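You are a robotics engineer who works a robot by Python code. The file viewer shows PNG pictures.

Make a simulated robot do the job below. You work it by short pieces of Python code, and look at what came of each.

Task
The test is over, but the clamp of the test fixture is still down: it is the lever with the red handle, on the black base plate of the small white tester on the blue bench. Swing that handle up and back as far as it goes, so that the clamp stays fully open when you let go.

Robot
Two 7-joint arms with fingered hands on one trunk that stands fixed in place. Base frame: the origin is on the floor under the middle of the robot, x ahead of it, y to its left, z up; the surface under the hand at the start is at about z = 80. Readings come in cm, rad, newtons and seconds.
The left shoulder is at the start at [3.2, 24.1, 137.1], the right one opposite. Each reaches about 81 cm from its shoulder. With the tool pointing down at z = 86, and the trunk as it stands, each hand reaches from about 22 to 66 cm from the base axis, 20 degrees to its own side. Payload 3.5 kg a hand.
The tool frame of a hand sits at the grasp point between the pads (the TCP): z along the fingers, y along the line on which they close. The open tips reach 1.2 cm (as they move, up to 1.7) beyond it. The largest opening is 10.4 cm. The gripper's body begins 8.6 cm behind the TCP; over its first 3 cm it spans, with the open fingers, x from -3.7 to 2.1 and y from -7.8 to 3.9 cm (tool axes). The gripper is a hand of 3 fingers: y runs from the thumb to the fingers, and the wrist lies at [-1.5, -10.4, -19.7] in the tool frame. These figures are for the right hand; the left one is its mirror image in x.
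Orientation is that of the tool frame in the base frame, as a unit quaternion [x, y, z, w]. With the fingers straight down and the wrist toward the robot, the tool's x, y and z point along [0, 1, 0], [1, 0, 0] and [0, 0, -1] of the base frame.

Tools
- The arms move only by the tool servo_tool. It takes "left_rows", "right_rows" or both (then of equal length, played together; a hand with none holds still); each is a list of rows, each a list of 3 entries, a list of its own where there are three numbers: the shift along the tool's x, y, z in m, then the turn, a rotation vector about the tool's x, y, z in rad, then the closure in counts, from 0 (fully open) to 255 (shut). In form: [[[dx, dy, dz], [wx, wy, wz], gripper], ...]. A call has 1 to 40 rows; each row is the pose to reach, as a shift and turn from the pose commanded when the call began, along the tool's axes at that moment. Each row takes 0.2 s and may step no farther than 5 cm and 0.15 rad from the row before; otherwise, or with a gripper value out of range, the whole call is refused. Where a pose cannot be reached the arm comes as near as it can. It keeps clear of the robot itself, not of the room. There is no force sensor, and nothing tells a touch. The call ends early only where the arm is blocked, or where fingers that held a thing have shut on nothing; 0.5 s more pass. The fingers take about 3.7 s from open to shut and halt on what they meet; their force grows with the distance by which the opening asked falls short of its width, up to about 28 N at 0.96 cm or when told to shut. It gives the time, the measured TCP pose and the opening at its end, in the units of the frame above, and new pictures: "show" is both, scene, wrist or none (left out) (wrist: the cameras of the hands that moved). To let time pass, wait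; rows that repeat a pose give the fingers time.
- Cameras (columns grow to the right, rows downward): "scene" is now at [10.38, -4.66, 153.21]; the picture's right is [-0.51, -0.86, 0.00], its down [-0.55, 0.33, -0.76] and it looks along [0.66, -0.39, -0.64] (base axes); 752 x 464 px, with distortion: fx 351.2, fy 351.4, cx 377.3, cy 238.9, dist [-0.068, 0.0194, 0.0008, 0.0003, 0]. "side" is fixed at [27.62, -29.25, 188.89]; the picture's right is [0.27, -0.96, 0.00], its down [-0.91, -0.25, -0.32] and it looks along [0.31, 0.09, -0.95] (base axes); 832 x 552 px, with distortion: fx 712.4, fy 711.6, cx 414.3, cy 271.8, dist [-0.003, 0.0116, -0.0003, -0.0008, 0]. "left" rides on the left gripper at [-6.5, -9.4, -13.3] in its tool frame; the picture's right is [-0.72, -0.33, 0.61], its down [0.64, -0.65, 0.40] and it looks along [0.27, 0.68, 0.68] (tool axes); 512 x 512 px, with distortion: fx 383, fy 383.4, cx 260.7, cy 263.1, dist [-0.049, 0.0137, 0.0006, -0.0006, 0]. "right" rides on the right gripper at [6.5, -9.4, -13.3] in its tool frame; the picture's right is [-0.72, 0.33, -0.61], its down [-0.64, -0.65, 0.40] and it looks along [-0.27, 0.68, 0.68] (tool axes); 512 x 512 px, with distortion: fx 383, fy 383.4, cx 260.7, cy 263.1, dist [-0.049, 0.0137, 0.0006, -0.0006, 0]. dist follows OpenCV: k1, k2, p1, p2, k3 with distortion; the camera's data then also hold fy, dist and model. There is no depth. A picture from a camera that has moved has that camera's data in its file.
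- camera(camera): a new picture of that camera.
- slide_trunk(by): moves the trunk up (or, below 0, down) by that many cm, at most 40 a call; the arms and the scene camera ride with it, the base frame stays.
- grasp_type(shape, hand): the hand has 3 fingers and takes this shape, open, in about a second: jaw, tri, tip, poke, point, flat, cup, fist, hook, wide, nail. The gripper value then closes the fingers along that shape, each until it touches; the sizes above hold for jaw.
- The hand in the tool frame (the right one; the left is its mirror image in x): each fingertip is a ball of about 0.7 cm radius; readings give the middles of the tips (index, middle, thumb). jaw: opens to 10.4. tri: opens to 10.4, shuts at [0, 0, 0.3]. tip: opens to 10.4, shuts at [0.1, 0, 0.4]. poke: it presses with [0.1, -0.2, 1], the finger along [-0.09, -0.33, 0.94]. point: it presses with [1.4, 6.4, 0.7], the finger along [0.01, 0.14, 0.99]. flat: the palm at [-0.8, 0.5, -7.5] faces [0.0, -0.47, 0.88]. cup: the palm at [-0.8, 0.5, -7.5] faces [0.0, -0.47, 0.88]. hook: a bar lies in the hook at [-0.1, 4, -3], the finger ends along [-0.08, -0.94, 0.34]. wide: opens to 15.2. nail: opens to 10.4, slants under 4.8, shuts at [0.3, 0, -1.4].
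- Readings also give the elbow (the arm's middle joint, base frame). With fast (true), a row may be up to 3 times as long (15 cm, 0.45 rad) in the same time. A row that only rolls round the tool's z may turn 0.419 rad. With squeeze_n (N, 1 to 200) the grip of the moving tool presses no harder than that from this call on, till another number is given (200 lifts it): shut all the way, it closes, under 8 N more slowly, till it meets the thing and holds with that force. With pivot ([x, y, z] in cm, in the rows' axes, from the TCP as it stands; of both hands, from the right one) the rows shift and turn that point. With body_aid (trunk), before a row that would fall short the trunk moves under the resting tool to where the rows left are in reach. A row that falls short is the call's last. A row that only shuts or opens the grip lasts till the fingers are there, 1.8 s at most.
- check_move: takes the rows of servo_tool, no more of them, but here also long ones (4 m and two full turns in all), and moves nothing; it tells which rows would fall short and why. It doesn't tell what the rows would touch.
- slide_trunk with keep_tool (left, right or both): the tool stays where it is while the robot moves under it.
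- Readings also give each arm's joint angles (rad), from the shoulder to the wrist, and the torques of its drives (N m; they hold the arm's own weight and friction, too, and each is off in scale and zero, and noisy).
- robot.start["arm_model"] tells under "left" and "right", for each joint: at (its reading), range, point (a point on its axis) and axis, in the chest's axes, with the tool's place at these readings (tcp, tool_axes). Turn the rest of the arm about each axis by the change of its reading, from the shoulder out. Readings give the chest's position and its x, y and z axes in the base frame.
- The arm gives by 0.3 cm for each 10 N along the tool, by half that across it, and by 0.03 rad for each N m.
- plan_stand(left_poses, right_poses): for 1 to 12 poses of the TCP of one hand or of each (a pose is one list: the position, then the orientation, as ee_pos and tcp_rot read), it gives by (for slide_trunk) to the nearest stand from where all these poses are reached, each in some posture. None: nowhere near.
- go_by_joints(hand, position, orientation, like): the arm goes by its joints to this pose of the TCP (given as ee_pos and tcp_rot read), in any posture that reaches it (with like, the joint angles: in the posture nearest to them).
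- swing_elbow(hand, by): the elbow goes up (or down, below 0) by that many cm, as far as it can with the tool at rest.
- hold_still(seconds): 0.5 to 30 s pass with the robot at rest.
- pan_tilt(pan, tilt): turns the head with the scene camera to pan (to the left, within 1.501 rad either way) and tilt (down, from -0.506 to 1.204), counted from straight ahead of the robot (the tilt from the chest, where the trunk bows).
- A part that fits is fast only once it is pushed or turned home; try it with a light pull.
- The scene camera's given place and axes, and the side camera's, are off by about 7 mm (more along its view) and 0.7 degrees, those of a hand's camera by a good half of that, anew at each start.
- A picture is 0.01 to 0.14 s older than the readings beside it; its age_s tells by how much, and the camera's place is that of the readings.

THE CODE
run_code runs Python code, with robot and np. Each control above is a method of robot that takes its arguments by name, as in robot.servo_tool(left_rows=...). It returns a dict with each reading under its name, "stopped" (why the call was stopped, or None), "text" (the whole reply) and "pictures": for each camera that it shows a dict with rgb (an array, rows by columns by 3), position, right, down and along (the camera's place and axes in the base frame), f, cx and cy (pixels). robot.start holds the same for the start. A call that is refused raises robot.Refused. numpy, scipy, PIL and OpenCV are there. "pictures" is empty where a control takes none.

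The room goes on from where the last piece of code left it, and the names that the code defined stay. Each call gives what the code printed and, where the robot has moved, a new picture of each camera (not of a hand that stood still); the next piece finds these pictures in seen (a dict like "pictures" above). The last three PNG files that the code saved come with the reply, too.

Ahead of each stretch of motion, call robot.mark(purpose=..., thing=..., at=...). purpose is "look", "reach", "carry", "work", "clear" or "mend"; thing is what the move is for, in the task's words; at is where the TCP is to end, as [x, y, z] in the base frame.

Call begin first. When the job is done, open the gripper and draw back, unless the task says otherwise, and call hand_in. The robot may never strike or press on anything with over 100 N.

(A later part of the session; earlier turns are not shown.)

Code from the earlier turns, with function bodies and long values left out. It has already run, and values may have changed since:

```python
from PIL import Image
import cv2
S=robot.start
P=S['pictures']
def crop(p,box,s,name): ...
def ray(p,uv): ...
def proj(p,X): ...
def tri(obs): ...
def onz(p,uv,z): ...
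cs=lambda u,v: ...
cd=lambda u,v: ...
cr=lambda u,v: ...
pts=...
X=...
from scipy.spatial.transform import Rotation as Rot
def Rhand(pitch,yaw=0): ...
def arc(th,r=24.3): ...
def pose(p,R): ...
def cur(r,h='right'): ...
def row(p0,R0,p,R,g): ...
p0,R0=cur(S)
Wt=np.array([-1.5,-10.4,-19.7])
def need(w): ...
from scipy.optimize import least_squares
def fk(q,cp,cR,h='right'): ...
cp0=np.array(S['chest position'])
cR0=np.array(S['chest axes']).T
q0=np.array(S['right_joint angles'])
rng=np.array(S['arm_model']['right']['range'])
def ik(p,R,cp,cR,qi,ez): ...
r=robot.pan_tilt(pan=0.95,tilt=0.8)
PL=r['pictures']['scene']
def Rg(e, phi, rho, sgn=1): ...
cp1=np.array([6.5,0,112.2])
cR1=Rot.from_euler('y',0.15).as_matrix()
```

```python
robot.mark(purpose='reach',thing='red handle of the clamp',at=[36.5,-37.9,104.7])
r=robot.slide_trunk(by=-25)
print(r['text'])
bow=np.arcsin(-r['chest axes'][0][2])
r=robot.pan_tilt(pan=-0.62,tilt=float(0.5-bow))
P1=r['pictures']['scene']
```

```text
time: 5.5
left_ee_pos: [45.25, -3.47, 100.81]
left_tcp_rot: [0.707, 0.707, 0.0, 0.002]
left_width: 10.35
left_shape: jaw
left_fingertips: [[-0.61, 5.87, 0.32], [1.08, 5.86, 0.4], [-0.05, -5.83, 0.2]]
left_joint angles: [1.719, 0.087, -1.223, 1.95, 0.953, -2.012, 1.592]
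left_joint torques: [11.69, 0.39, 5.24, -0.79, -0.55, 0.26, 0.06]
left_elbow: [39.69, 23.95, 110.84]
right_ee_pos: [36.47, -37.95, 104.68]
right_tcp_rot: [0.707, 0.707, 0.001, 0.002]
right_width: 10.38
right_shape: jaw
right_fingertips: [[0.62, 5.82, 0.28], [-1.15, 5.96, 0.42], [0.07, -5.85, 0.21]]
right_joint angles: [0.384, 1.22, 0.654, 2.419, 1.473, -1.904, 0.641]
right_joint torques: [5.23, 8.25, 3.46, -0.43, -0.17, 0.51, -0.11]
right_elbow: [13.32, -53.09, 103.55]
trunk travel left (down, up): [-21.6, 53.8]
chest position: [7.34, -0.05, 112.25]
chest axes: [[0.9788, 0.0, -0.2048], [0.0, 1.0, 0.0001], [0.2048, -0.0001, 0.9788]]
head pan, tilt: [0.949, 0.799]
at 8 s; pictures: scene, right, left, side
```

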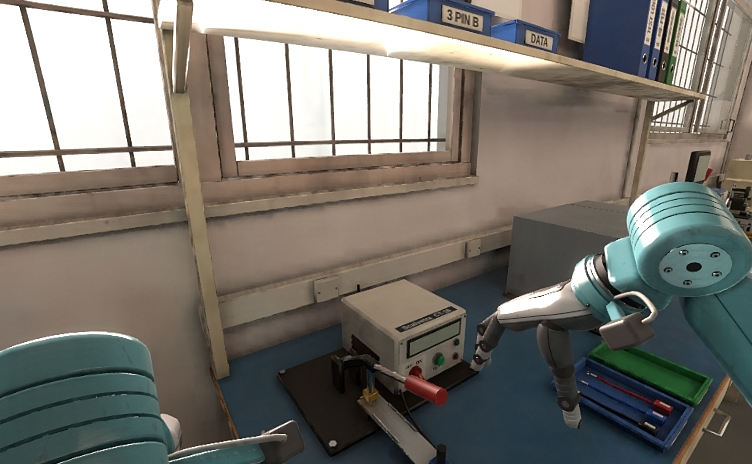

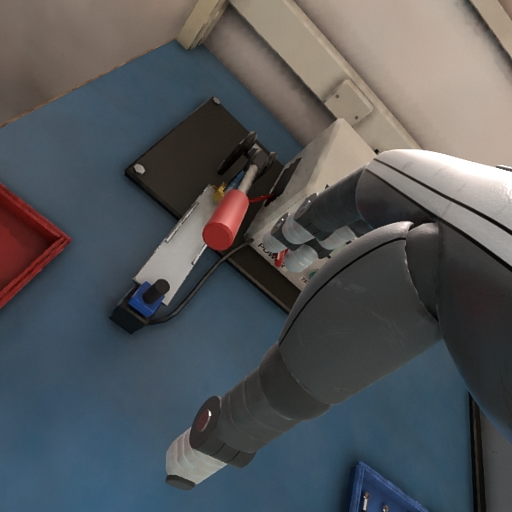

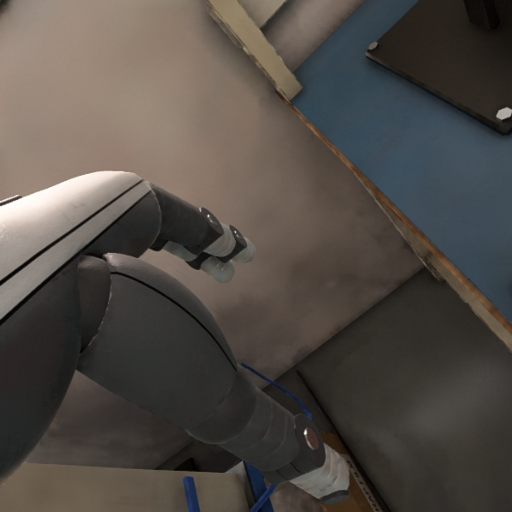

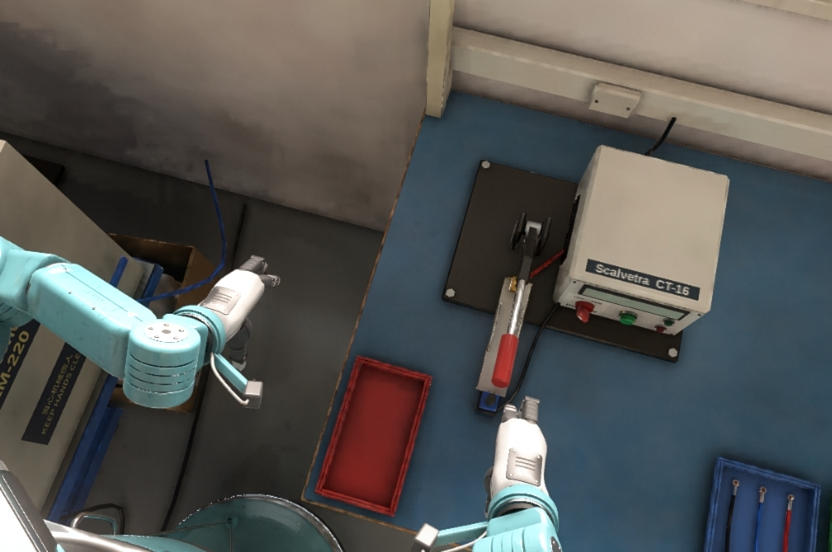

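```python
st=r
V1=dict(seen)
print({a:b for a,b in V1['scene'].items() if a!='rgb'})
def onx(p,uv,x):
    o,d=ray(p,uv);return o+d*(x-o[0])/d[0]
def ony(p,uv,y):
    o,d=ray(p,uv);return o+d*(y-o[1])/d[1]
print('bracket foot',ony(V1['scene'],(180,92),-15.5), tri([(V1['scene'],(180,92)),(P['scene'],(212,45))]))
for uv in [(330,12),(400,28),(500,50),(600,73),(700,96)]:
    print(uv,[onx(V1['scene'],uv,x).round(0) for x in (66,72,78)])
for uv in [(230,32),(400,58),(550,84)]:
    print(uv,[onx(V1['scene'],uv,x).round(0) for x in (92,95)])
def crop(p,box,s,name,g=0.7):
    a=(255*(p['rgb']/255.)**g).astype(np.uint8)
    im=Image.fromarray(a).crop(box)
    im=im.resize((im.width*s,im.height*s),Image.BICUBIC); im.save(name)
crop(V1['scene'],(320,330,500,464),6,'a.png')
crop(V1['right'],(180,115,330,285),7,'b.png')
crop(V1['side'],(460,320,570,450),8,'c.png',1)
```

```text
{'position': array([ 18.74,  -5.88, 131.79]), 'right': array([-0.581 , -0.8139,  0.    ]), 'down': array([-0.2366,  0.1689, -0.9568]), 'along': array([ 0.7787, -0.5559, -0.2907]), 'f': 351.2, 'cx': 377.3, 'cy': 238.9, 'fy': 351.4, 'dist': array([-0.068 ,  0.0194,  0.0008,  0.0003,  0.    ]), 'model': 'radial', 'age_s': 0.052}
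bracket foot [ 93.50399631 -15.5        139.31713694] (array([ 92.77669799, -15.41726216, 139.24413208]), [0.01, 0.01])
(330, 12) [array([ 66., -32., 148.]), array([ 72., -35., 150.]), array([ 78., -38., 152.])]
(400, 28) [array([ 66., -44., 148.]), array([ 72., -49., 150.]), array([ 78., -54., 152.])]
(500, 50) [array([ 66., -69., 148.]), array([ 72., -77., 150.]), array([ 78., -85., 152.])]
(600, 73) [array([  66., -114.,  148.]), array([  72., -128.,  150.]), array([  78., -142.,  153.])]
(700, 96) [array([  66., -217.,  150.]), array([  72., -244.,  152.]), array([  78., -270.,  154.])]
(230, 32) [array([ 92., -25., 150.]), array([ 95., -26., 151.])]
(400, 58) [array([ 92., -65., 150.]), array([ 95., -67., 150.])]
(550, 84) [array([  92., -135.,  150.]), array([  95., -140.,  150.])]
at 8 s; pictures: a.png, b.png, c.png
```

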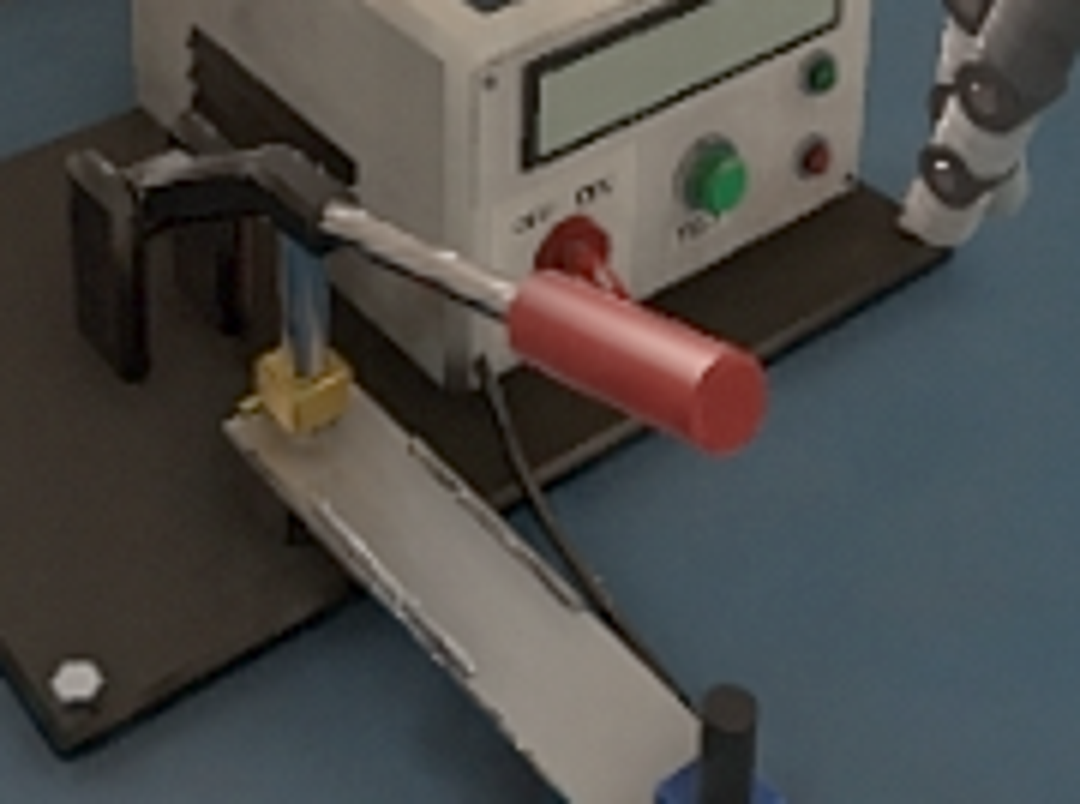

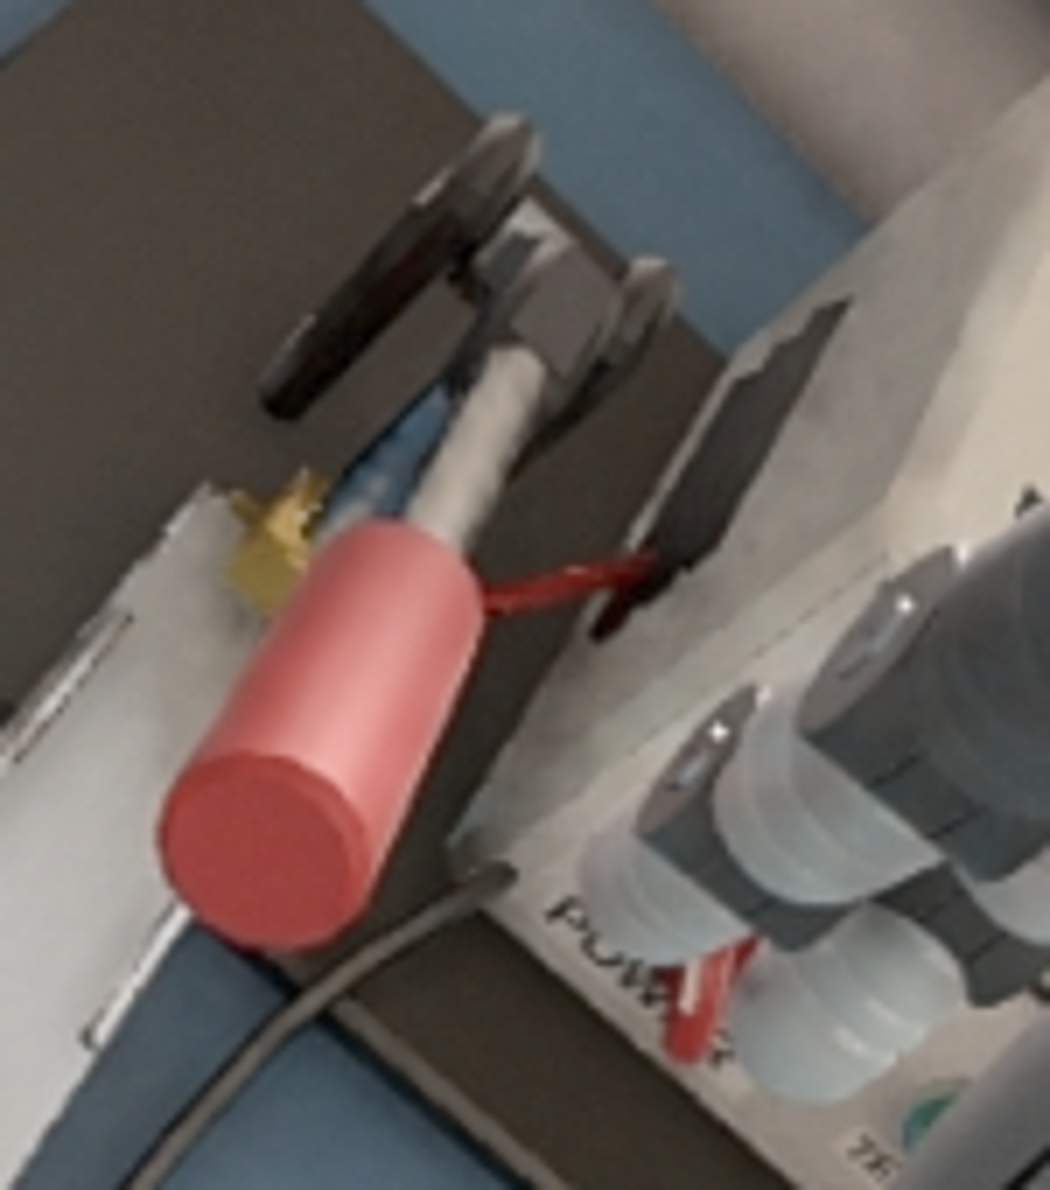

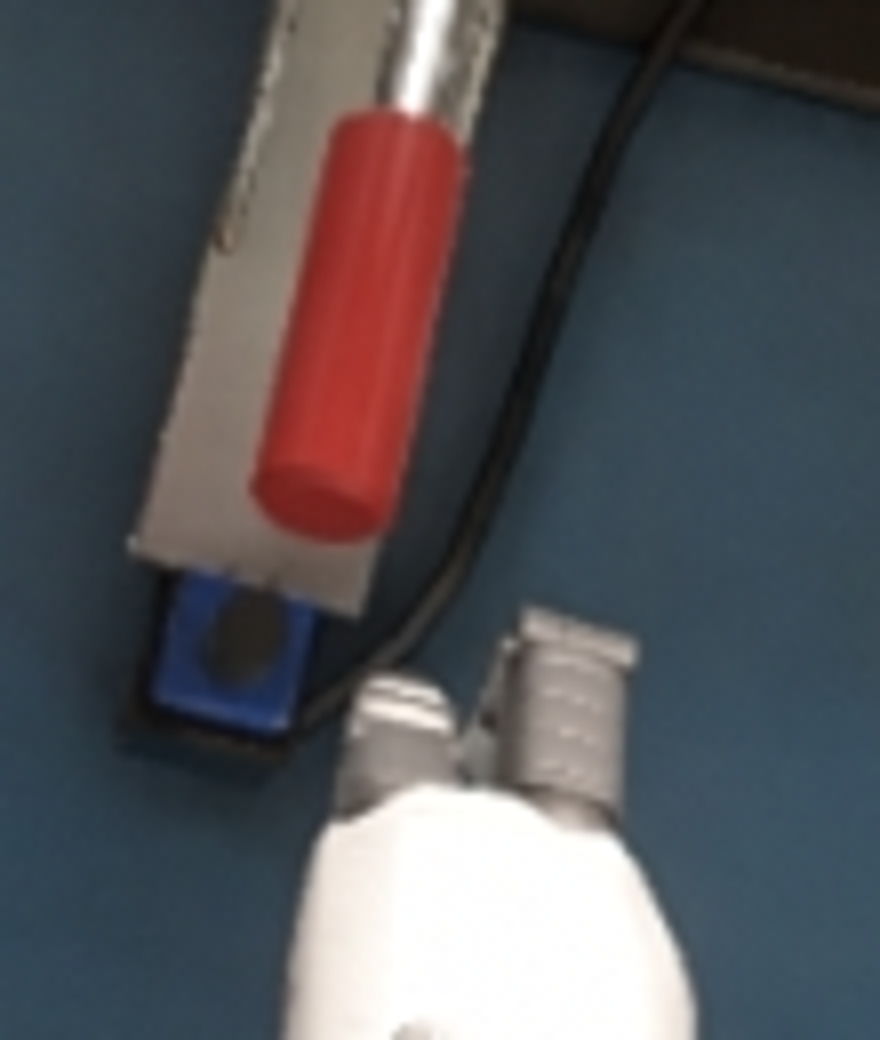

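```python
def C(x0,y0,s): return lambda u,v:(x0+(u+.5)/s-.5,y0+(v+.5)/s-.5)
cs1=C(320,330,6);cr1=C(180,115,7);cd1=C(460,320,8)
OBS=[]
for k,(a,b,c) in pts.items():
    w=0.4 if k in('piv','hstart','rod') else 1
    OBS+=[(k,'scene',P['scene'],cs(*a),w),(k,'side',P['side'],cd(*b),w),(k,'right',P['right'],cr(*c),w)]
OBS+=[('end','scene',V1['scene'],cs1(731,401),1),('hstart','scene',V1['scene'],cs1(540,317),.4),('rod','scene',V1['scene'],cs1(335,222),.4),('bolt','scene',V1['scene'],cs1(77,680),1),('knob','scene',V1['scene'],cs1(729,707),1),('barc2','scene',V1['scene'],cs1(222,425),1),('piv','scene',V1['scene'],cs1(160,178),.4)]
OBS+=[('end','right',V1['right'],cr1(264,851),1),('hstart','right',V1['right'],cr1(396,598),.4),('rod','right',V1['right'],cr1(513,378),.4),('barc2','right',V1['right'],cr1(205,484),1),('piv','right',V1['right'],cr1(540,265),.2),('bolt','right',V1['right'],(139,169),1),('knob','right',V1['right'],(161,287),.6),('barc','right',V1['right'],(134,279),.6)]
OBS+=[('boltB','scene',P['scene'],(314.5,262.5),.7),('boltB','side',P['side'],(485.5,164.5),1),('boltB','right',P['right'],(153,183),.7),('boltB','right',V1['right'],(216,101),.7),('boltB','scene',V1['scene'],(282,372),.7)]
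def adj(p,d):
    A=np.stack([p['right'],p['down'],p['along']],1);q=dict(p)
    q['position']=p['position']+A@d[:3];B=A@Rot.from_rotvec(d[3:]).as_matrix()
    q['right'],q['down'],q['along']=B.T;return q
def BA():
    global CAL,X
    names=sorted({o[0] for o in OBS});cams=['scene','side','right']
    X0=[tri([(o[2],o[3]) for o in OBS if o[0]==n])[0] for n in names]
    sig=np.array([[.5,.5,.7,.008,.008,.008]]*2+[[.25,.25,.35,.004,.004,.004]]).ravel()
    def f(x):
        res=[x[:18]/sig]
        for n,c,p,uv,w in OBS:
            i=cams.index(c);j=names.index(n)
            res.append(w*(proj(adj(p,x[6*i:6*i+6]),x[18+3*j:21+3*j])[0]-uv)/0.6)
        return np.concatenate(res)
    s=least_squares(f,np.r_[np.zeros(18),np.ravel(X0)],loss='soft_l1')
    CAL={c:s.x[6*i:6*i+6] for i,c in enumerate(cams)};X={n:s.x[18+3*j:21+3*j] for j,n in enumerate(names)}
    sd=np.sqrt(np.diag(np.linalg.inv(s.jac.T@s.jac)))
    print({c:v.round(3) for c,v in CAL.items()});print('rms',np.sqrt(np.mean(s.fun[18:]**2)))
    for j,n in enumerate(names):print(n,X[n].round(2),sd[18+3*j:21+3*j].round(2))
BA()
piv=X['piv'].copy();G=(X['end']+X['hstart'])/2
ax=X['end']-X['rod'];e0=np.degrees(np.arctan2(ax[2],-ax[0]));rad=np.linalg.norm(G-piv);th0=np.degrees(np.arctan2(G[2]-piv[2],piv[0]-G[0]))
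print(G,e0,rad,th0)
p0,R0=cur(st)
for rho in (0,15,20):
  for a0,k in ((40,.25),(45,.35)):
    rows=[row(p0,R0,G+[-3,0,5],Rg(e0,a0-e0,rho),0)]+[row(p0,R0,arc(t,rad),Rg(t-5,a0-(t-20)*k-(t-5),rho),0) for t in range(20,136,5)]
    print(rho,a0,robot.check_move(right_rows=rows)['text'][:200])
```

```text
{'scene': array([-0.37 , -0.289,  0.31 ,  0.002, -0.009,  0.002]), 'side': array([-0.134, -0.191,  0.034,  0.003,  0.002, -0.002]), 'right': array([-0.008,  0.178,  0.229,  0.001, -0.008,  0.009])}
rms 0.4284375654846464
barc [ 47.46 -33.3   84.06] [0.46 0.32 0.51]
barc2 [ 65.53 -33.28  84.07] [0.52 0.34 0.39]
bolt [ 61.47 -25.73  81.87] [0.51 0.32 0.41]
boltB [ 84.94 -25.71  81.61] [0.63 0.37 0.44]
end [ 46.51 -35.47  97.46] [0.39 0.3  0.33]
hstart [ 53.42 -35.45  95.4 ] [0.46 0.32 0.41]
knob [ 45.71 -35.34  88.94] [0.42 0.31 0.4 ]
piv [ 73.3  -35.51  87.73] [0.62 0.39 0.54]
rod [ 62.69 -35.46  92.59] [0.52 0.35 0.42]
[ 49.96623961 -35.45837278  96.42640844] 16.75779778234127 24.904547037899995 20.43953041173525
0 40 right hand would fall short: row 20, 21, 22, 23, 24, 25 (row 20: the arm is stretched; short by 0.7 cm and 0.0 rad; no clear posture reaches the last pose from here; with body_aid the robot looks for 
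0 45 right hand would fall short: row 21, 22, 23, 24, 25 (row 21: the arm is stretched; short by 2.1 cm and 0.035 rad; no clear posture reaches the last pose from here; with body_aid the robot looks for a 
15 40 right hand would fall short: row 22, 23, 24, 25 (row 22: the arm is stretched; short by 0.3 cm and 0.0 rad; no clear posture reaches the last pose from here; with body_aid the robot looks for a place 
15 45 right hand would fall short: row 23, 24, 25 (row 23: the arm is stretched; short by 1.7 cm and 0.035 rad; the last pose is in reach with the trunk moved by -15.0 cm; with body_aid the robot looks for 
20 40 right hand would fall short: row 23, 24, 25 (row 23: the arm is stretched; short by 1.4 cm and 0.017 rad; the last pose is in reach with the trunk moved by -20.0 cm; with body_aid the robot looks for 
20 45 right hand would fall short: row 23, 24, 25 (row 23: the arm is stretched; short by 0.7 cm and 0.017 rad; the last pose is in reach with the trunk moved by -15.0 cm; with body_aid the robot looks for
at 8 s; pictures: scene, side
```

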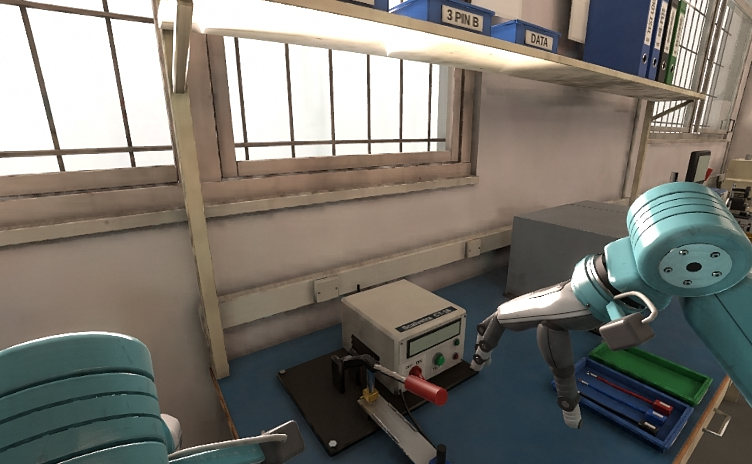

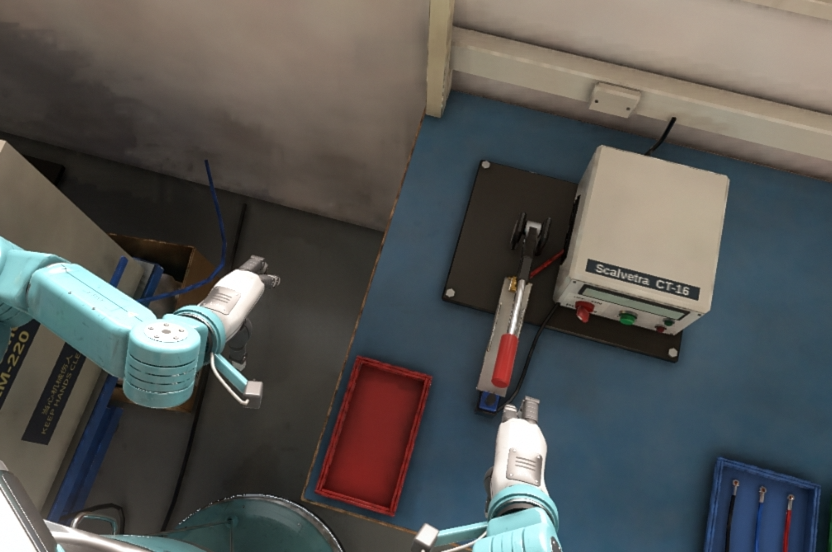

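```python
RHO=20;A0=42
def glide(pa,Ra,pb,Rb,ga,gb,n):
    rv=Rot.from_matrix(Ra.T@Rb).as_rotvec();rows=[]
    for i in range(1,n+1):
        u=i/n;s=0.5*u+0.5*(3*u*u-2*u**3)
        rows.append(row(pa,Ra,pa+(pb-pa)*s,Ra@Rot.from_rotvec(rv*s).as_matrix(),round(ga+(gb-ga)*u)))
    return rows
pc=G+[-3.2,0,4.0];Rc=Rg(e0,A0-e0,RHO)
robot.mark(purpose='reach',thing='red handle of the clamp',at=[float(v) for v in pc])
st=robot.servo_tool(right_rows=glide(p0,R0,pc,Rc,0,125,17),show='both')
print(st['text'],pc,Rot.from_matrix(Rc).as_quat())
```

```text
time: 11.4
left_ee_pos: [45.23, -3.35, 100.69]
left_tcp_rot: [0.707, 0.707, -0.001, 0.001]
left_width: 10.35
left_shape: jaw
left_fingertips: [[-0.61, 5.87, 0.32], [1.08, 5.86, 0.4], [-0.05, -5.83, 0.2]]
left_joint angles: [1.717, 0.089, -1.227, 1.948, 0.951, -2.009, 1.592]
left_joint torques: [12.08, 0.18, 5.48, -0.63, -0.49, 0.14, 0.08]
left_elbow: [39.69, 23.95, 110.84]
right_ee_pos: [46.91, -35.39, 100.43]
right_tcp_rot: [0.111, 0.901, 0.133, 0.398]
right_width: 5.26
right_shape: jaw
right_fingertips: [[0.62, 3.27, 0.43], [-1.09, 3.46, 0.33], [0.02, -3.42, 0.31]]
right_joint angles: [0.248, 0.75, 0.634, 2.115, 1.716, -1.391, -1.33]
right_joint torques: [5.36, 7.61, 3.56, 3.22, 0.36, 0.85, -0.04]
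right_elbow: [12.5, -45.83, 90.69]
right joints allow a turn about the tool's z of: [1.222, -2.793]
trunk travel left (down, up): [-21.6, 53.8]
chest position: [7.31, -0.04, 112.3]
chest axes: [[0.9789, 0.0, -0.2042], [0.0, 1.0, 0.0], [0.2042, 0.0, 0.9789]]
head pan, tilt: [-0.62, 0.295] [ 46.76623961 -35.45837278 100.42640844] [0.11336844 0.89966665 0.13153435 0.4005574 ]
at 11 s; pictures: scene, right, side
```

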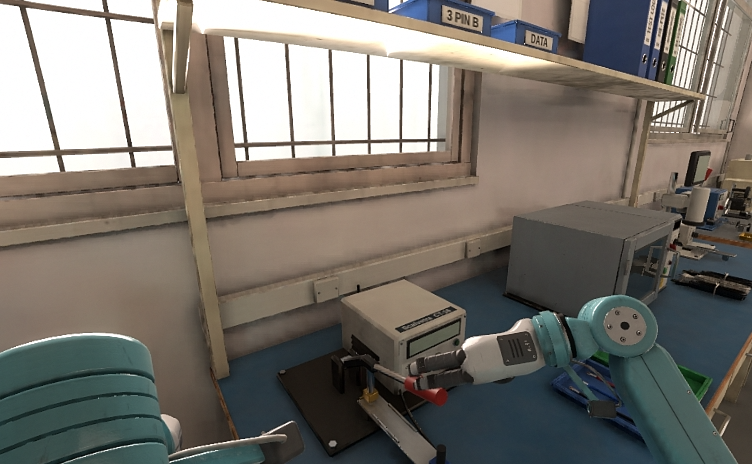

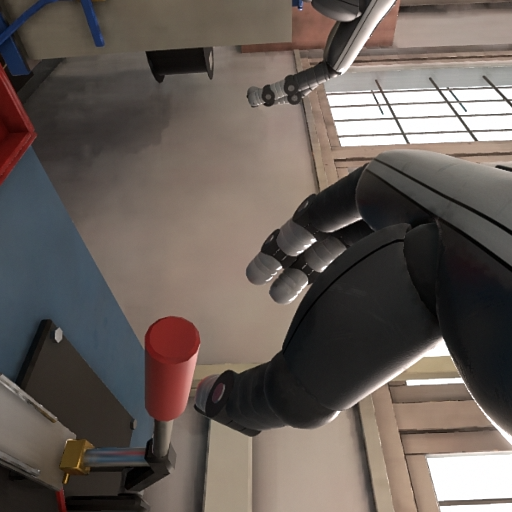

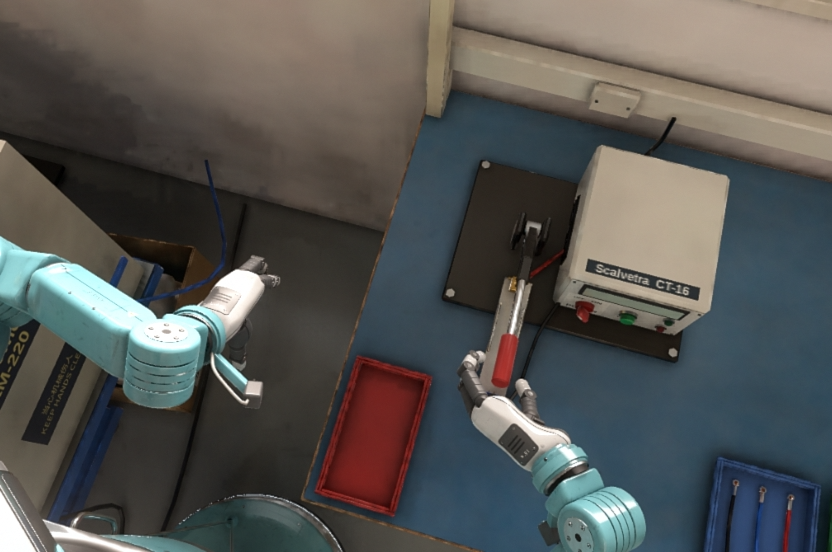

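```python
V2=dict(seen);st2=st
def tips(st):
    p,R=cur(st);return np.array(st['right_fingertips'])@R.T+p
def over(p,c,box,s,name,PT,g=0.7):
    a=(255*(p['rgb']/255.)**g).astype(np.uint8)
    im=Image.fromarray(a).crop(box);im=np.array(im.resize((im.width*s,im.height*s),Image.BICUBIC))
    q=adj(p,CAL[c])
    for Xp,rr in PT:
        uv=proj(q,Xp)[0];d=(Xp-q['position'])@q['along']
        ctr=(int((uv[0]-box[0]+.5)*s),int((uv[1]-box[1]+.5)*s))
        cv2.circle(im,ctr,max(2,int(rr/d*p['f']*s)),(0,255,0),1);cv2.circle(im,ctr,2,(255,255,0),-1)
    Image.fromarray(im).save(name)
PT=[(t,.7) for t in tips(st)]+[(X['end'],1.15),(X['hstart'],1.15),(X['rod'],.5),(X['piv'],.9),(X['bolt'],.5),(X['boltB'],.5)]
over(V2['right'],'right',(30,220,330,512),4,'a.png',PT)
over(V2['side'],'side',(440,310,560,430),8,'b.png',PT,1)
over(V2['scene'],'scene',(320,330,480,464),7,'c.png',PT)
```

```text
at 11 s; pictures: a.png, b.png, c.png
```

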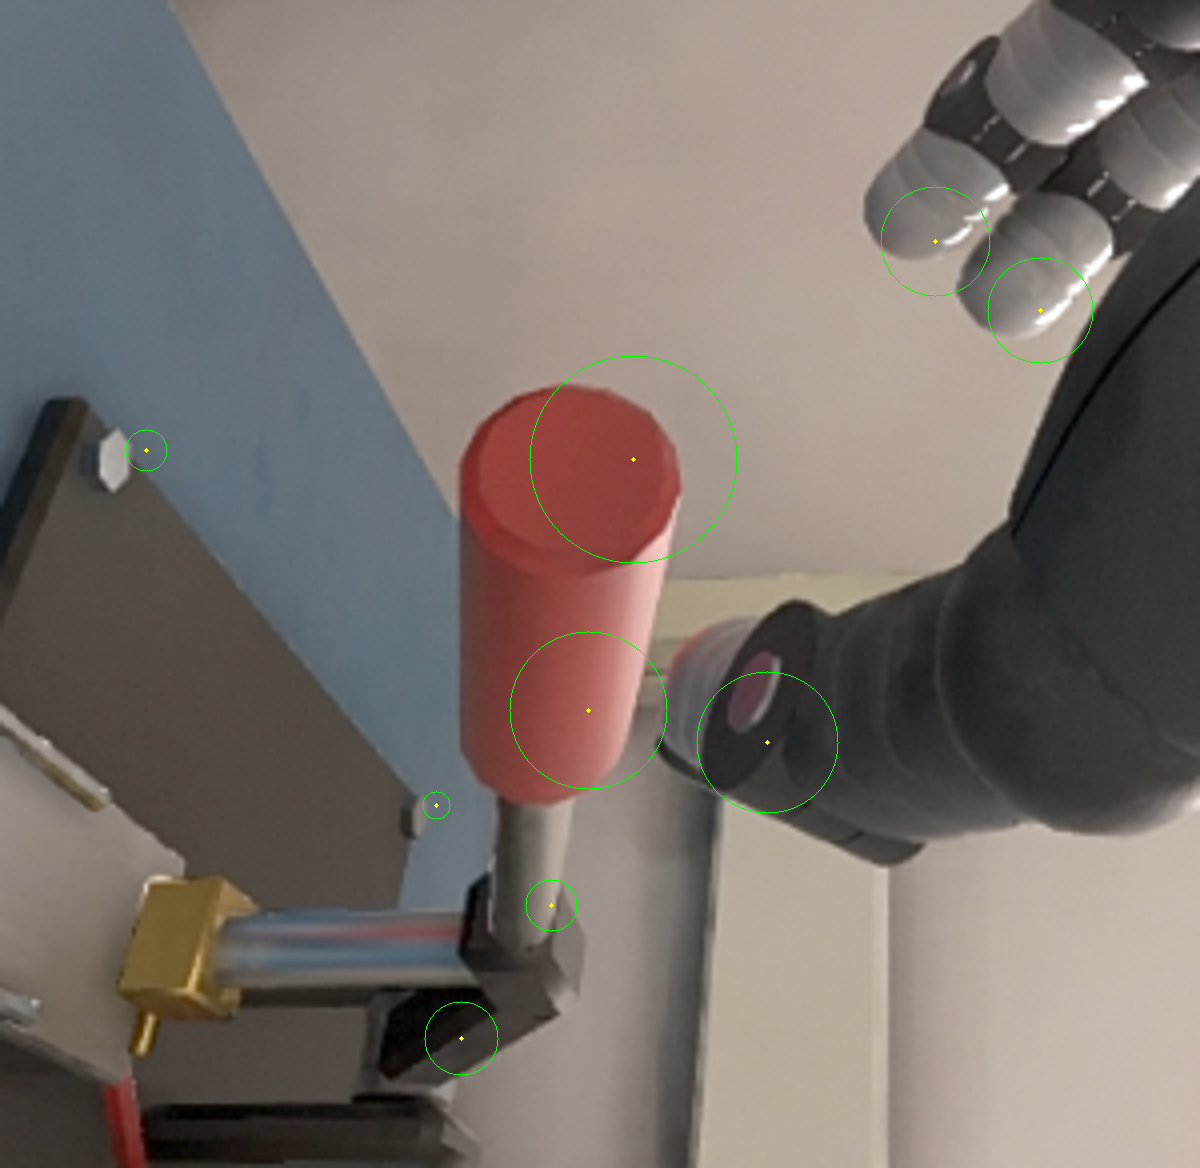

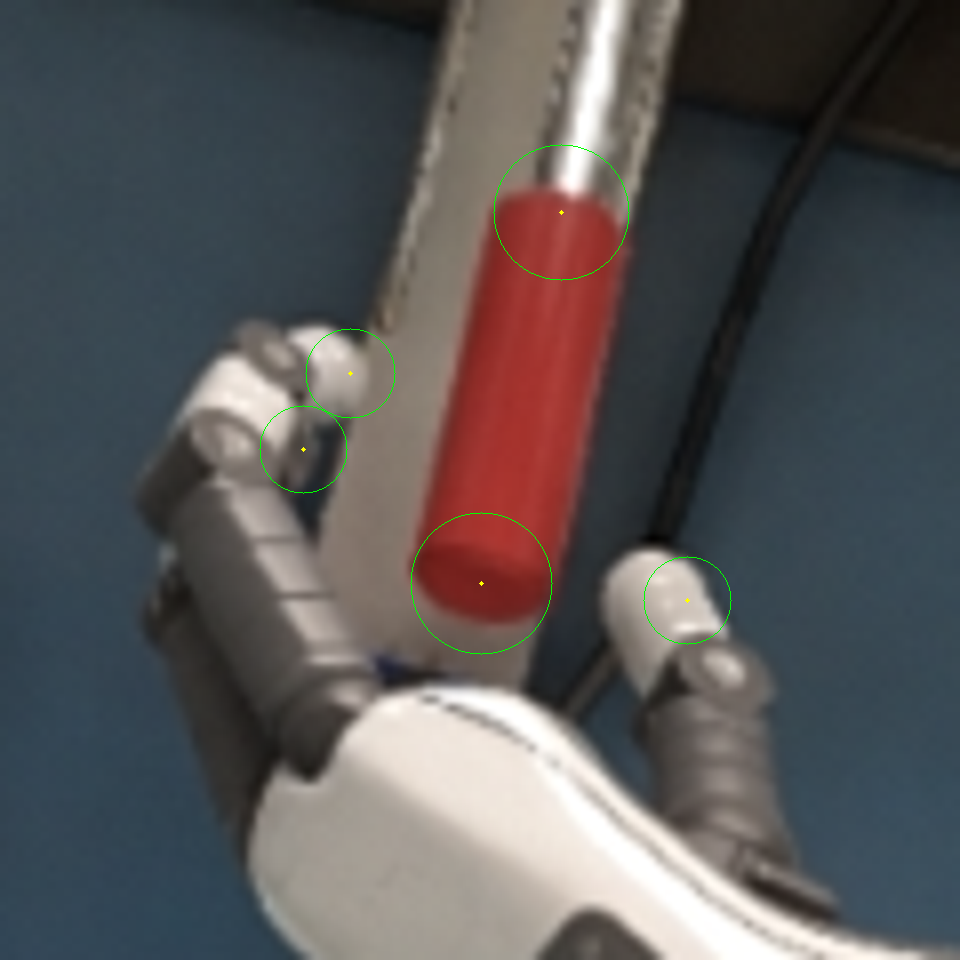

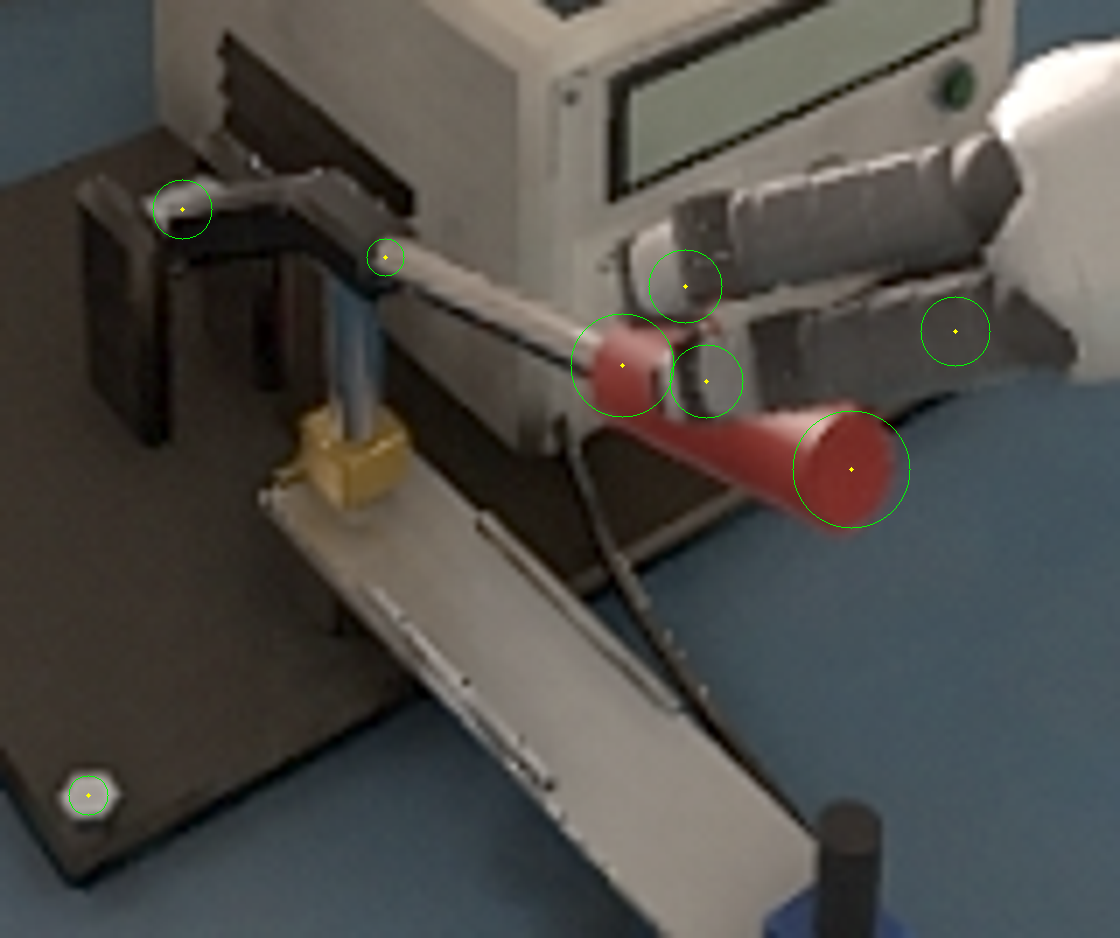

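```python
cr2=C(30,220,4);cd2=C(440,310,8);cs2=C(320,330,7)
OBS+=[('end','right',V2['right'],cr2(571,478),.6),('hstart','right',V2['right'],cr2(545,733),.3),('rod','right',V2['right'],cr2(524,925),.3),('bolt','right',V2['right'],cr2(114,461),.7),('boltB','right',V2['right'],cr2(416,815),.7),('barc2','right',V2['right'],cr2(186,860),.5)]
T=tips(st2)
KN=[(T[0],'right',V2['right'],cr2(918,206),.3),(T[1],'right',V2['right'],cr2(1012,285),.3),(T[1],'side',V2['side'],cd2(325,372),.6),(T[2],'side',V2['side'],cd2(655,600),.5)]
def BA():
    global CAL,X
    names=sorted({o[0] for o in OBS});cams=['scene','side','right']
    X0=[tri([(o[2],o[3]) for o in OBS if o[0]==n])[0] for n in names]
    sig=np.array([[.5,.5,.7,.008,.008,.008]]*2+[[.3,.3,.4,.005,.005,.005]]).ravel()
    def f(x):
        res=[x[:18]/sig]
        for n,c,p,uv,w in OBS:
            i=cams.index(c);j=names.index(n)
            res.append(w*(proj(adj(p,x[6*i:6*i+6]),x[18+3*j:21+3*j])[0]-uv)/0.6)
        for Xk,c,p,uv,w in KN:
            i=cams.index(c)
            res.append(w*(proj(adj(p,x[6*i:6*i+6]),Xk)[0]-uv)/0.6)
        return np.concatenate(res)
    s=least_squares(f,np.r_[np.zeros(18),np.ravel(X0)],loss='soft_l1')
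    CAL={c:s.x[6*i:6*i+6] for i,c in enumerate(cams)};X={n:s.x[18+3*j:21+3*j] for j,n in enumerate(names)}
    sd=np.sqrt(np.diag(np.linalg.inv(s.jac.T@s.jac)))
    print({c:v.round(3) for c,v in CAL.items()});print('rms',np.sqrt(np.mean(s.fun[18:]**2)),s.fun[-20:].round(1))
    for j,n in enumerate(names):print(n,X[n].round(2),sd[18+3*j:21+3*j].round(2))
BA()
PT=[(t,.7) for t in tips(st)]+[(X['end'],1.2),(X['hstart'],1.2),(X['rod'],.5),(X['piv'],.9),(X['bolt'],.5),(X['boltB'],.5)]
over(V2['right'],'right',(80,420,200,512),9,'a.png',PT,.5)
over(V2['side'],'side',(500,200,565,265),14,'b.png',PT,.6)
over(V1['scene'],'scene',(325,340,385,400),16,'c.png',PT,.5)
```

```text
{'scene': array([-0.237, -0.156,  0.374,  0.005, -0.007,  0.001]), 'side': array([ 0.004, -0.204, -0.078,  0.003,  0.005, -0.004]), 'right': array([ 0.22 ,  0.59 ,  0.473,  0.003, -0.006,  0.009])}
rms 0.4097138834590258 [ 0.3  0.1 -0.1 -0.1 -0.2 -0.1 -0.1 -0.2  0.4  0.4 -0.3 -0.1 -0.4  0.7
  1.1 -0.3 -0.5 -0.1  0.2 -0.2]
barc [ 47.63 -33.81  83.73] [0.17 0.1  0.37]
barc2 [ 65.71 -33.77  83.88] [0.18 0.1  0.17]
bolt [ 61.68 -26.2   81.59] [0.15 0.11 0.16]
boltB [ 85.21 -26.17  81.37] [0.26 0.16 0.2 ]
end [ 46.68 -35.98  97.14] [0.08 0.07 0.11]
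hstart [ 53.61 -35.96  95.13] [0.16 0.1  0.15]
knob [ 45.86 -35.85  88.62] [0.12 0.09 0.23]
piv [ 73.53 -36.01  87.53] [0.4  0.19 0.46]
rod [ 62.86 -35.97  92.41] [0.22 0.12 0.18]
at 11 s; pictures: a.png, b.png, c.png
```

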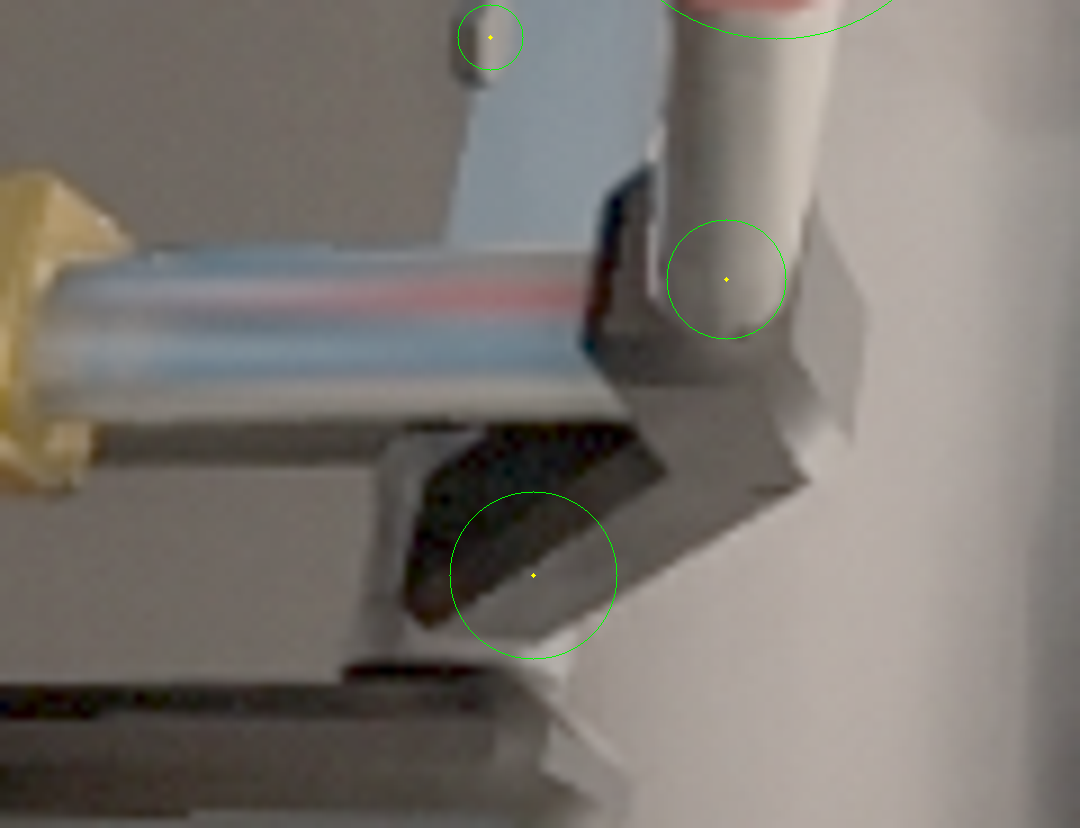

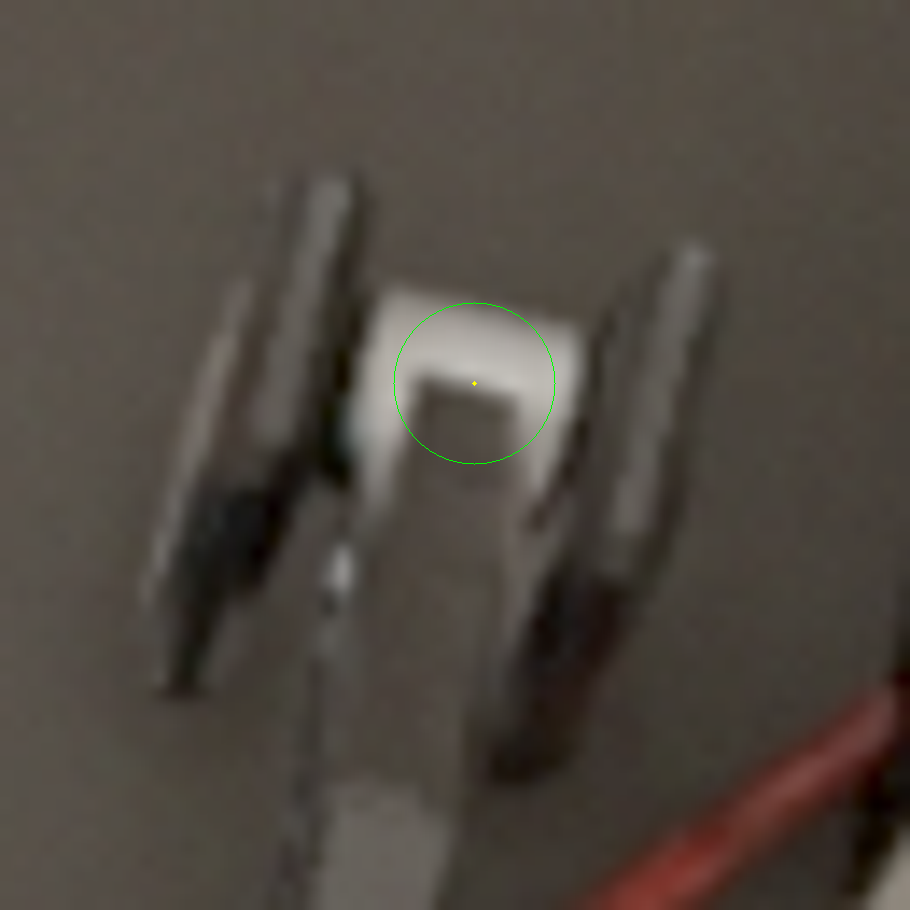

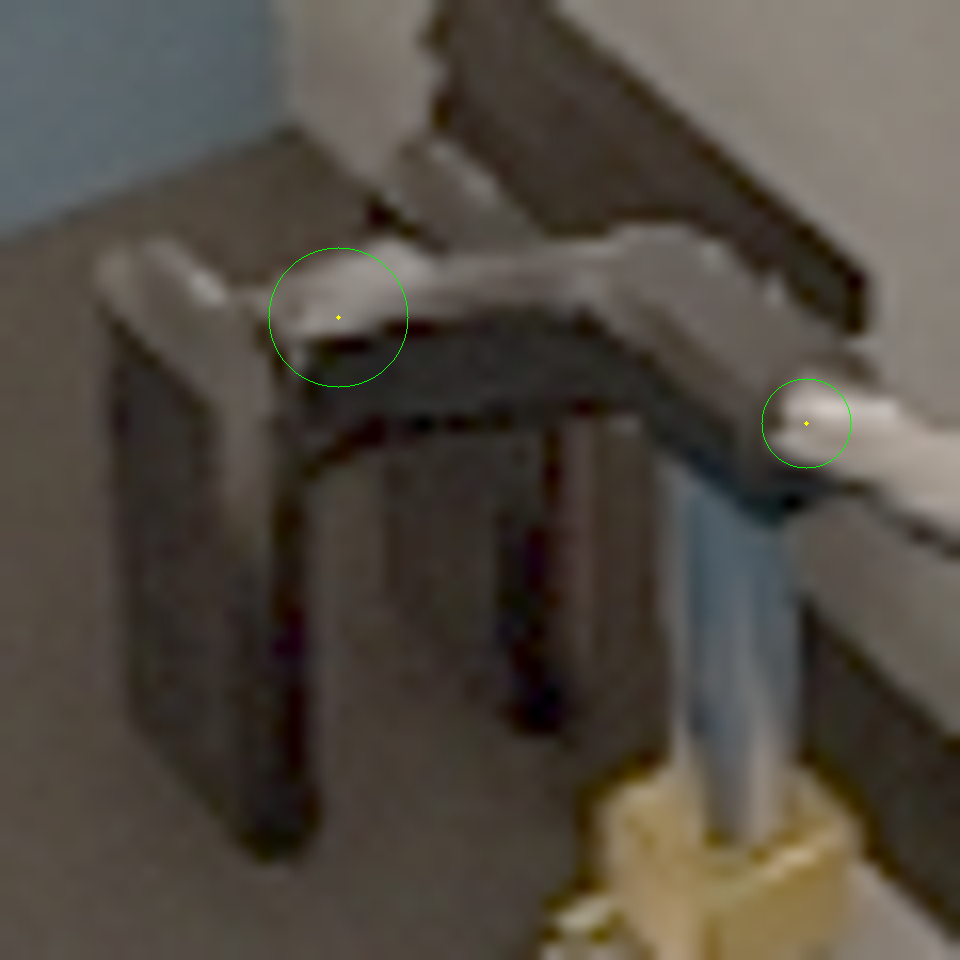

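```python
A=lambda V,c:adj(V[c],CAL[c])
hub,e=tri([(A(V2,'right'),C(80,420,9)(480,572)),(A(V2,'side'),C(500,200,14)(468,410)),(A(V1,'scene'),C(325,340,16)(345,360))])
print(hub,e)
print('cheek tops',onz(A(V2,'side'),C(500,200,14)(335,178),88.6),onz(A(V2,'side'),C(500,200,14)(272,445),88.6),onz(A(V2,'side'),C(500,200,14)(695,245),88.6),onz(A(V2,'side'),C(500,200,14)(630,535),88.6))
print('feet',onz(A(V1,'scene'),C(325,340,16)(245,855),81),onz(A(V1,'scene'),C(325,340,16)(125,720),81))
piv=hub.copy();piv[1]=-35.97
G=(X['end']+X['hstart'])/2
ax=X['end']-X['rod'];e0=np.degrees(np.arctan2(ax[2],-ax[0]));rad=np.linalg.norm(G-piv);th0=np.degrees(np.arctan2(G[2]-piv[2],piv[0]-G[0]))
print(G,e0,rad,th0)
CT=np.array([-0.1,0,0.3])   # pinch point in the tool frame
K=0.32
def hand(d,dr=0):
    R=Rg(e0+d,(A0-K*d)-(e0+d),RHO)
    return arc(th0+d,rad+dr)-R@CT,R
rows=[row(pc,Rc,*hand(d),255) for d in range(0,116,5)]
print(robot.check_move(right_rows=rows)['text'])
for d in range(0,116,15):
    p,R=hand(d);print(d,p.round(1),'cam',(p+R@[6.5,-9.4,-13.3]).round(1),'wrist',(p+R@Wt).round(1))
```

```text
[ 73.43587256 -36.02634145  86.94863929] [0.03, 0.03, 0.03]
cheek tops [ 75.00352042 -33.93442415  88.6       ] [ 71.72869249 -33.98223879  88.6       ] [ 75.30671671 -37.91111139  88.6       ] [ 71.76699885 -37.95808564  88.6       ]
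feet [ 72.33289545 -33.66872469  81.        ] [ 75.50667908 -33.63144186  81.        ]
[ 50.14791889 -35.97349232  96.13115243] 16.27904208942615 25.03292523856328 21.51947315693405
right hand would fall short: row 22, 23, 24 (row 22: the arm is stretched; short by 1.4 cm and 0.035 rad; the last pose is in reach with the trunk moved by -15.0 cm; with body_aid the robot looks for a place from which the rows are in reach)
right fingertips at the last pose, as now bent (base frame): [[92.5, -33.1, 102.7], [92.7, -32.6, 104.4], [90.8, -39.2, 104.8]]
0 [ 49.9 -36.   96.3] cam [ 34.7 -44.8  97.2] wrist [ 35.1 -49.1 106.6]
15 [ 53.  -35.9 102. ] cam [ 37.  -43.  102.3] wrist [ 36.3 -46.9 111.8]
30 [ 57.6 -35.9 106.6] cam [ 40.9 -41.5 106.4] wrist [ 39.3 -44.6 116.1]
45 [ 63.2 -35.9 110. ] cam [ 46.2 -40.3 109.2] wrist [ 43.8 -42.3 119. ]
60 [ 69.4 -35.9 111.7] cam [ 52.4 -39.7 110.3] wrist [ 49.3 -40.5 120.1]
75 [ 76.  -35.9 111.8] cam [ 59.  -39.7 109.8] wrist [ 55.3 -39.3 119.4]
90 [ 82.3 -35.9 110.2] cam [ 65.6 -40.3 107.6] wrist [ 61.2 -38.9 116.8]
105 [ 88.  -35.9 107. ] cam [ 71.7 -41.4 103.9] wrist [ 66.7 -39.3 112.6]
at 11 s; pictures: scene, side
```

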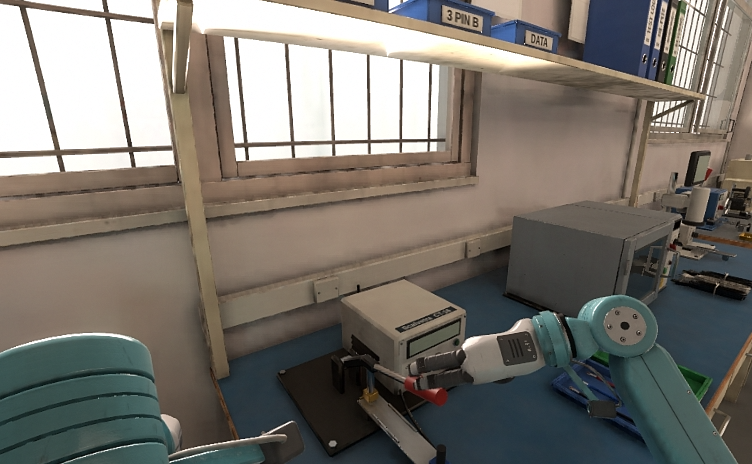

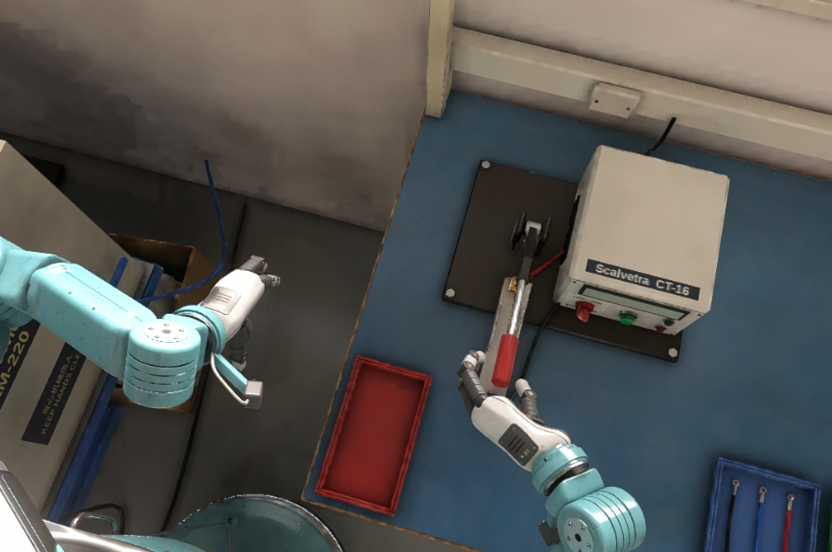

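```python
piv=np.array([73.5,-35.97,86.95])
G=(X['end']+X['hstart'])/2-0.7*ax/np.linalg.norm(ax)
rad=np.linalg.norm(G-piv);th0=np.degrees(np.arctan2(G[2]-piv[2],piv[0]-G[0]))
pc=(pc+cur(st)[0])/2
pg,Rgr=hand(0)
robot.mark(purpose='reach',thing='red handle of the clamp',at=[float(v) for v in pg])
rows=glide(pc,Rc,pg,Rgr,125,160,6)+[row(pc,Rc,pg,Rgr,255)]
st=robot.servo_tool(right_rows=rows,squeeze_n=14,show='both');pc,Rc=pg,Rgr
def rep(st):
    print(st['stopped'],'t',st['time'],'cmd',pc.round(2),'pos',st['right_ee_pos'],'rot err',Rot.from_matrix(Rc.T@cur(st)[1]).as_rotvec().round(3))
    for k in('right_width','right_fingertips','right_joint angles','right_joint torques','right_elbow','chest position'):print(k,st[k])
rep(st)
V3=dict(st['pictures']);V3['side']=robot.camera(camera='side')['pictures']['side']
PT=[(t,.7) for t in tips(st)]+[(X['end'],1.2),(X['hstart'],1.2)]
over(V3['right'],'right',(150,220,380,480),4,'a.png',PT)
over(V3['side'],'side',(450,310,570,430),8,'b.png',PT,1)
over(V3['scene'],'scene',(370,340,490,440),8,'c.png',PT)
```

```text
None t 14.7 cmd [ 50.53 -35.98  96.06] pos [50.51, -36.11, 96.16] rot err [-0.001  0.003  0.005]
right_width 1.34
right_fingertips [[0.65, 1.51, 0.48], [-1.13, 1.48, 0.3], [0.01, -1.7, 0.27]]
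right_joint angles [0.281, 0.705, 0.51, 1.97, 1.655, -1.337, -1.487]
right_joint torques [6.91, 7.71, 3.67, 3.59, 0.38, 0.87, -0.12]
right_elbow [13.41, -44.92, 90.01]
chest position [7.3, -0.04, 112.3]
at 15 s; pictures: scene, right, side, a.png, b.png, c.png
```

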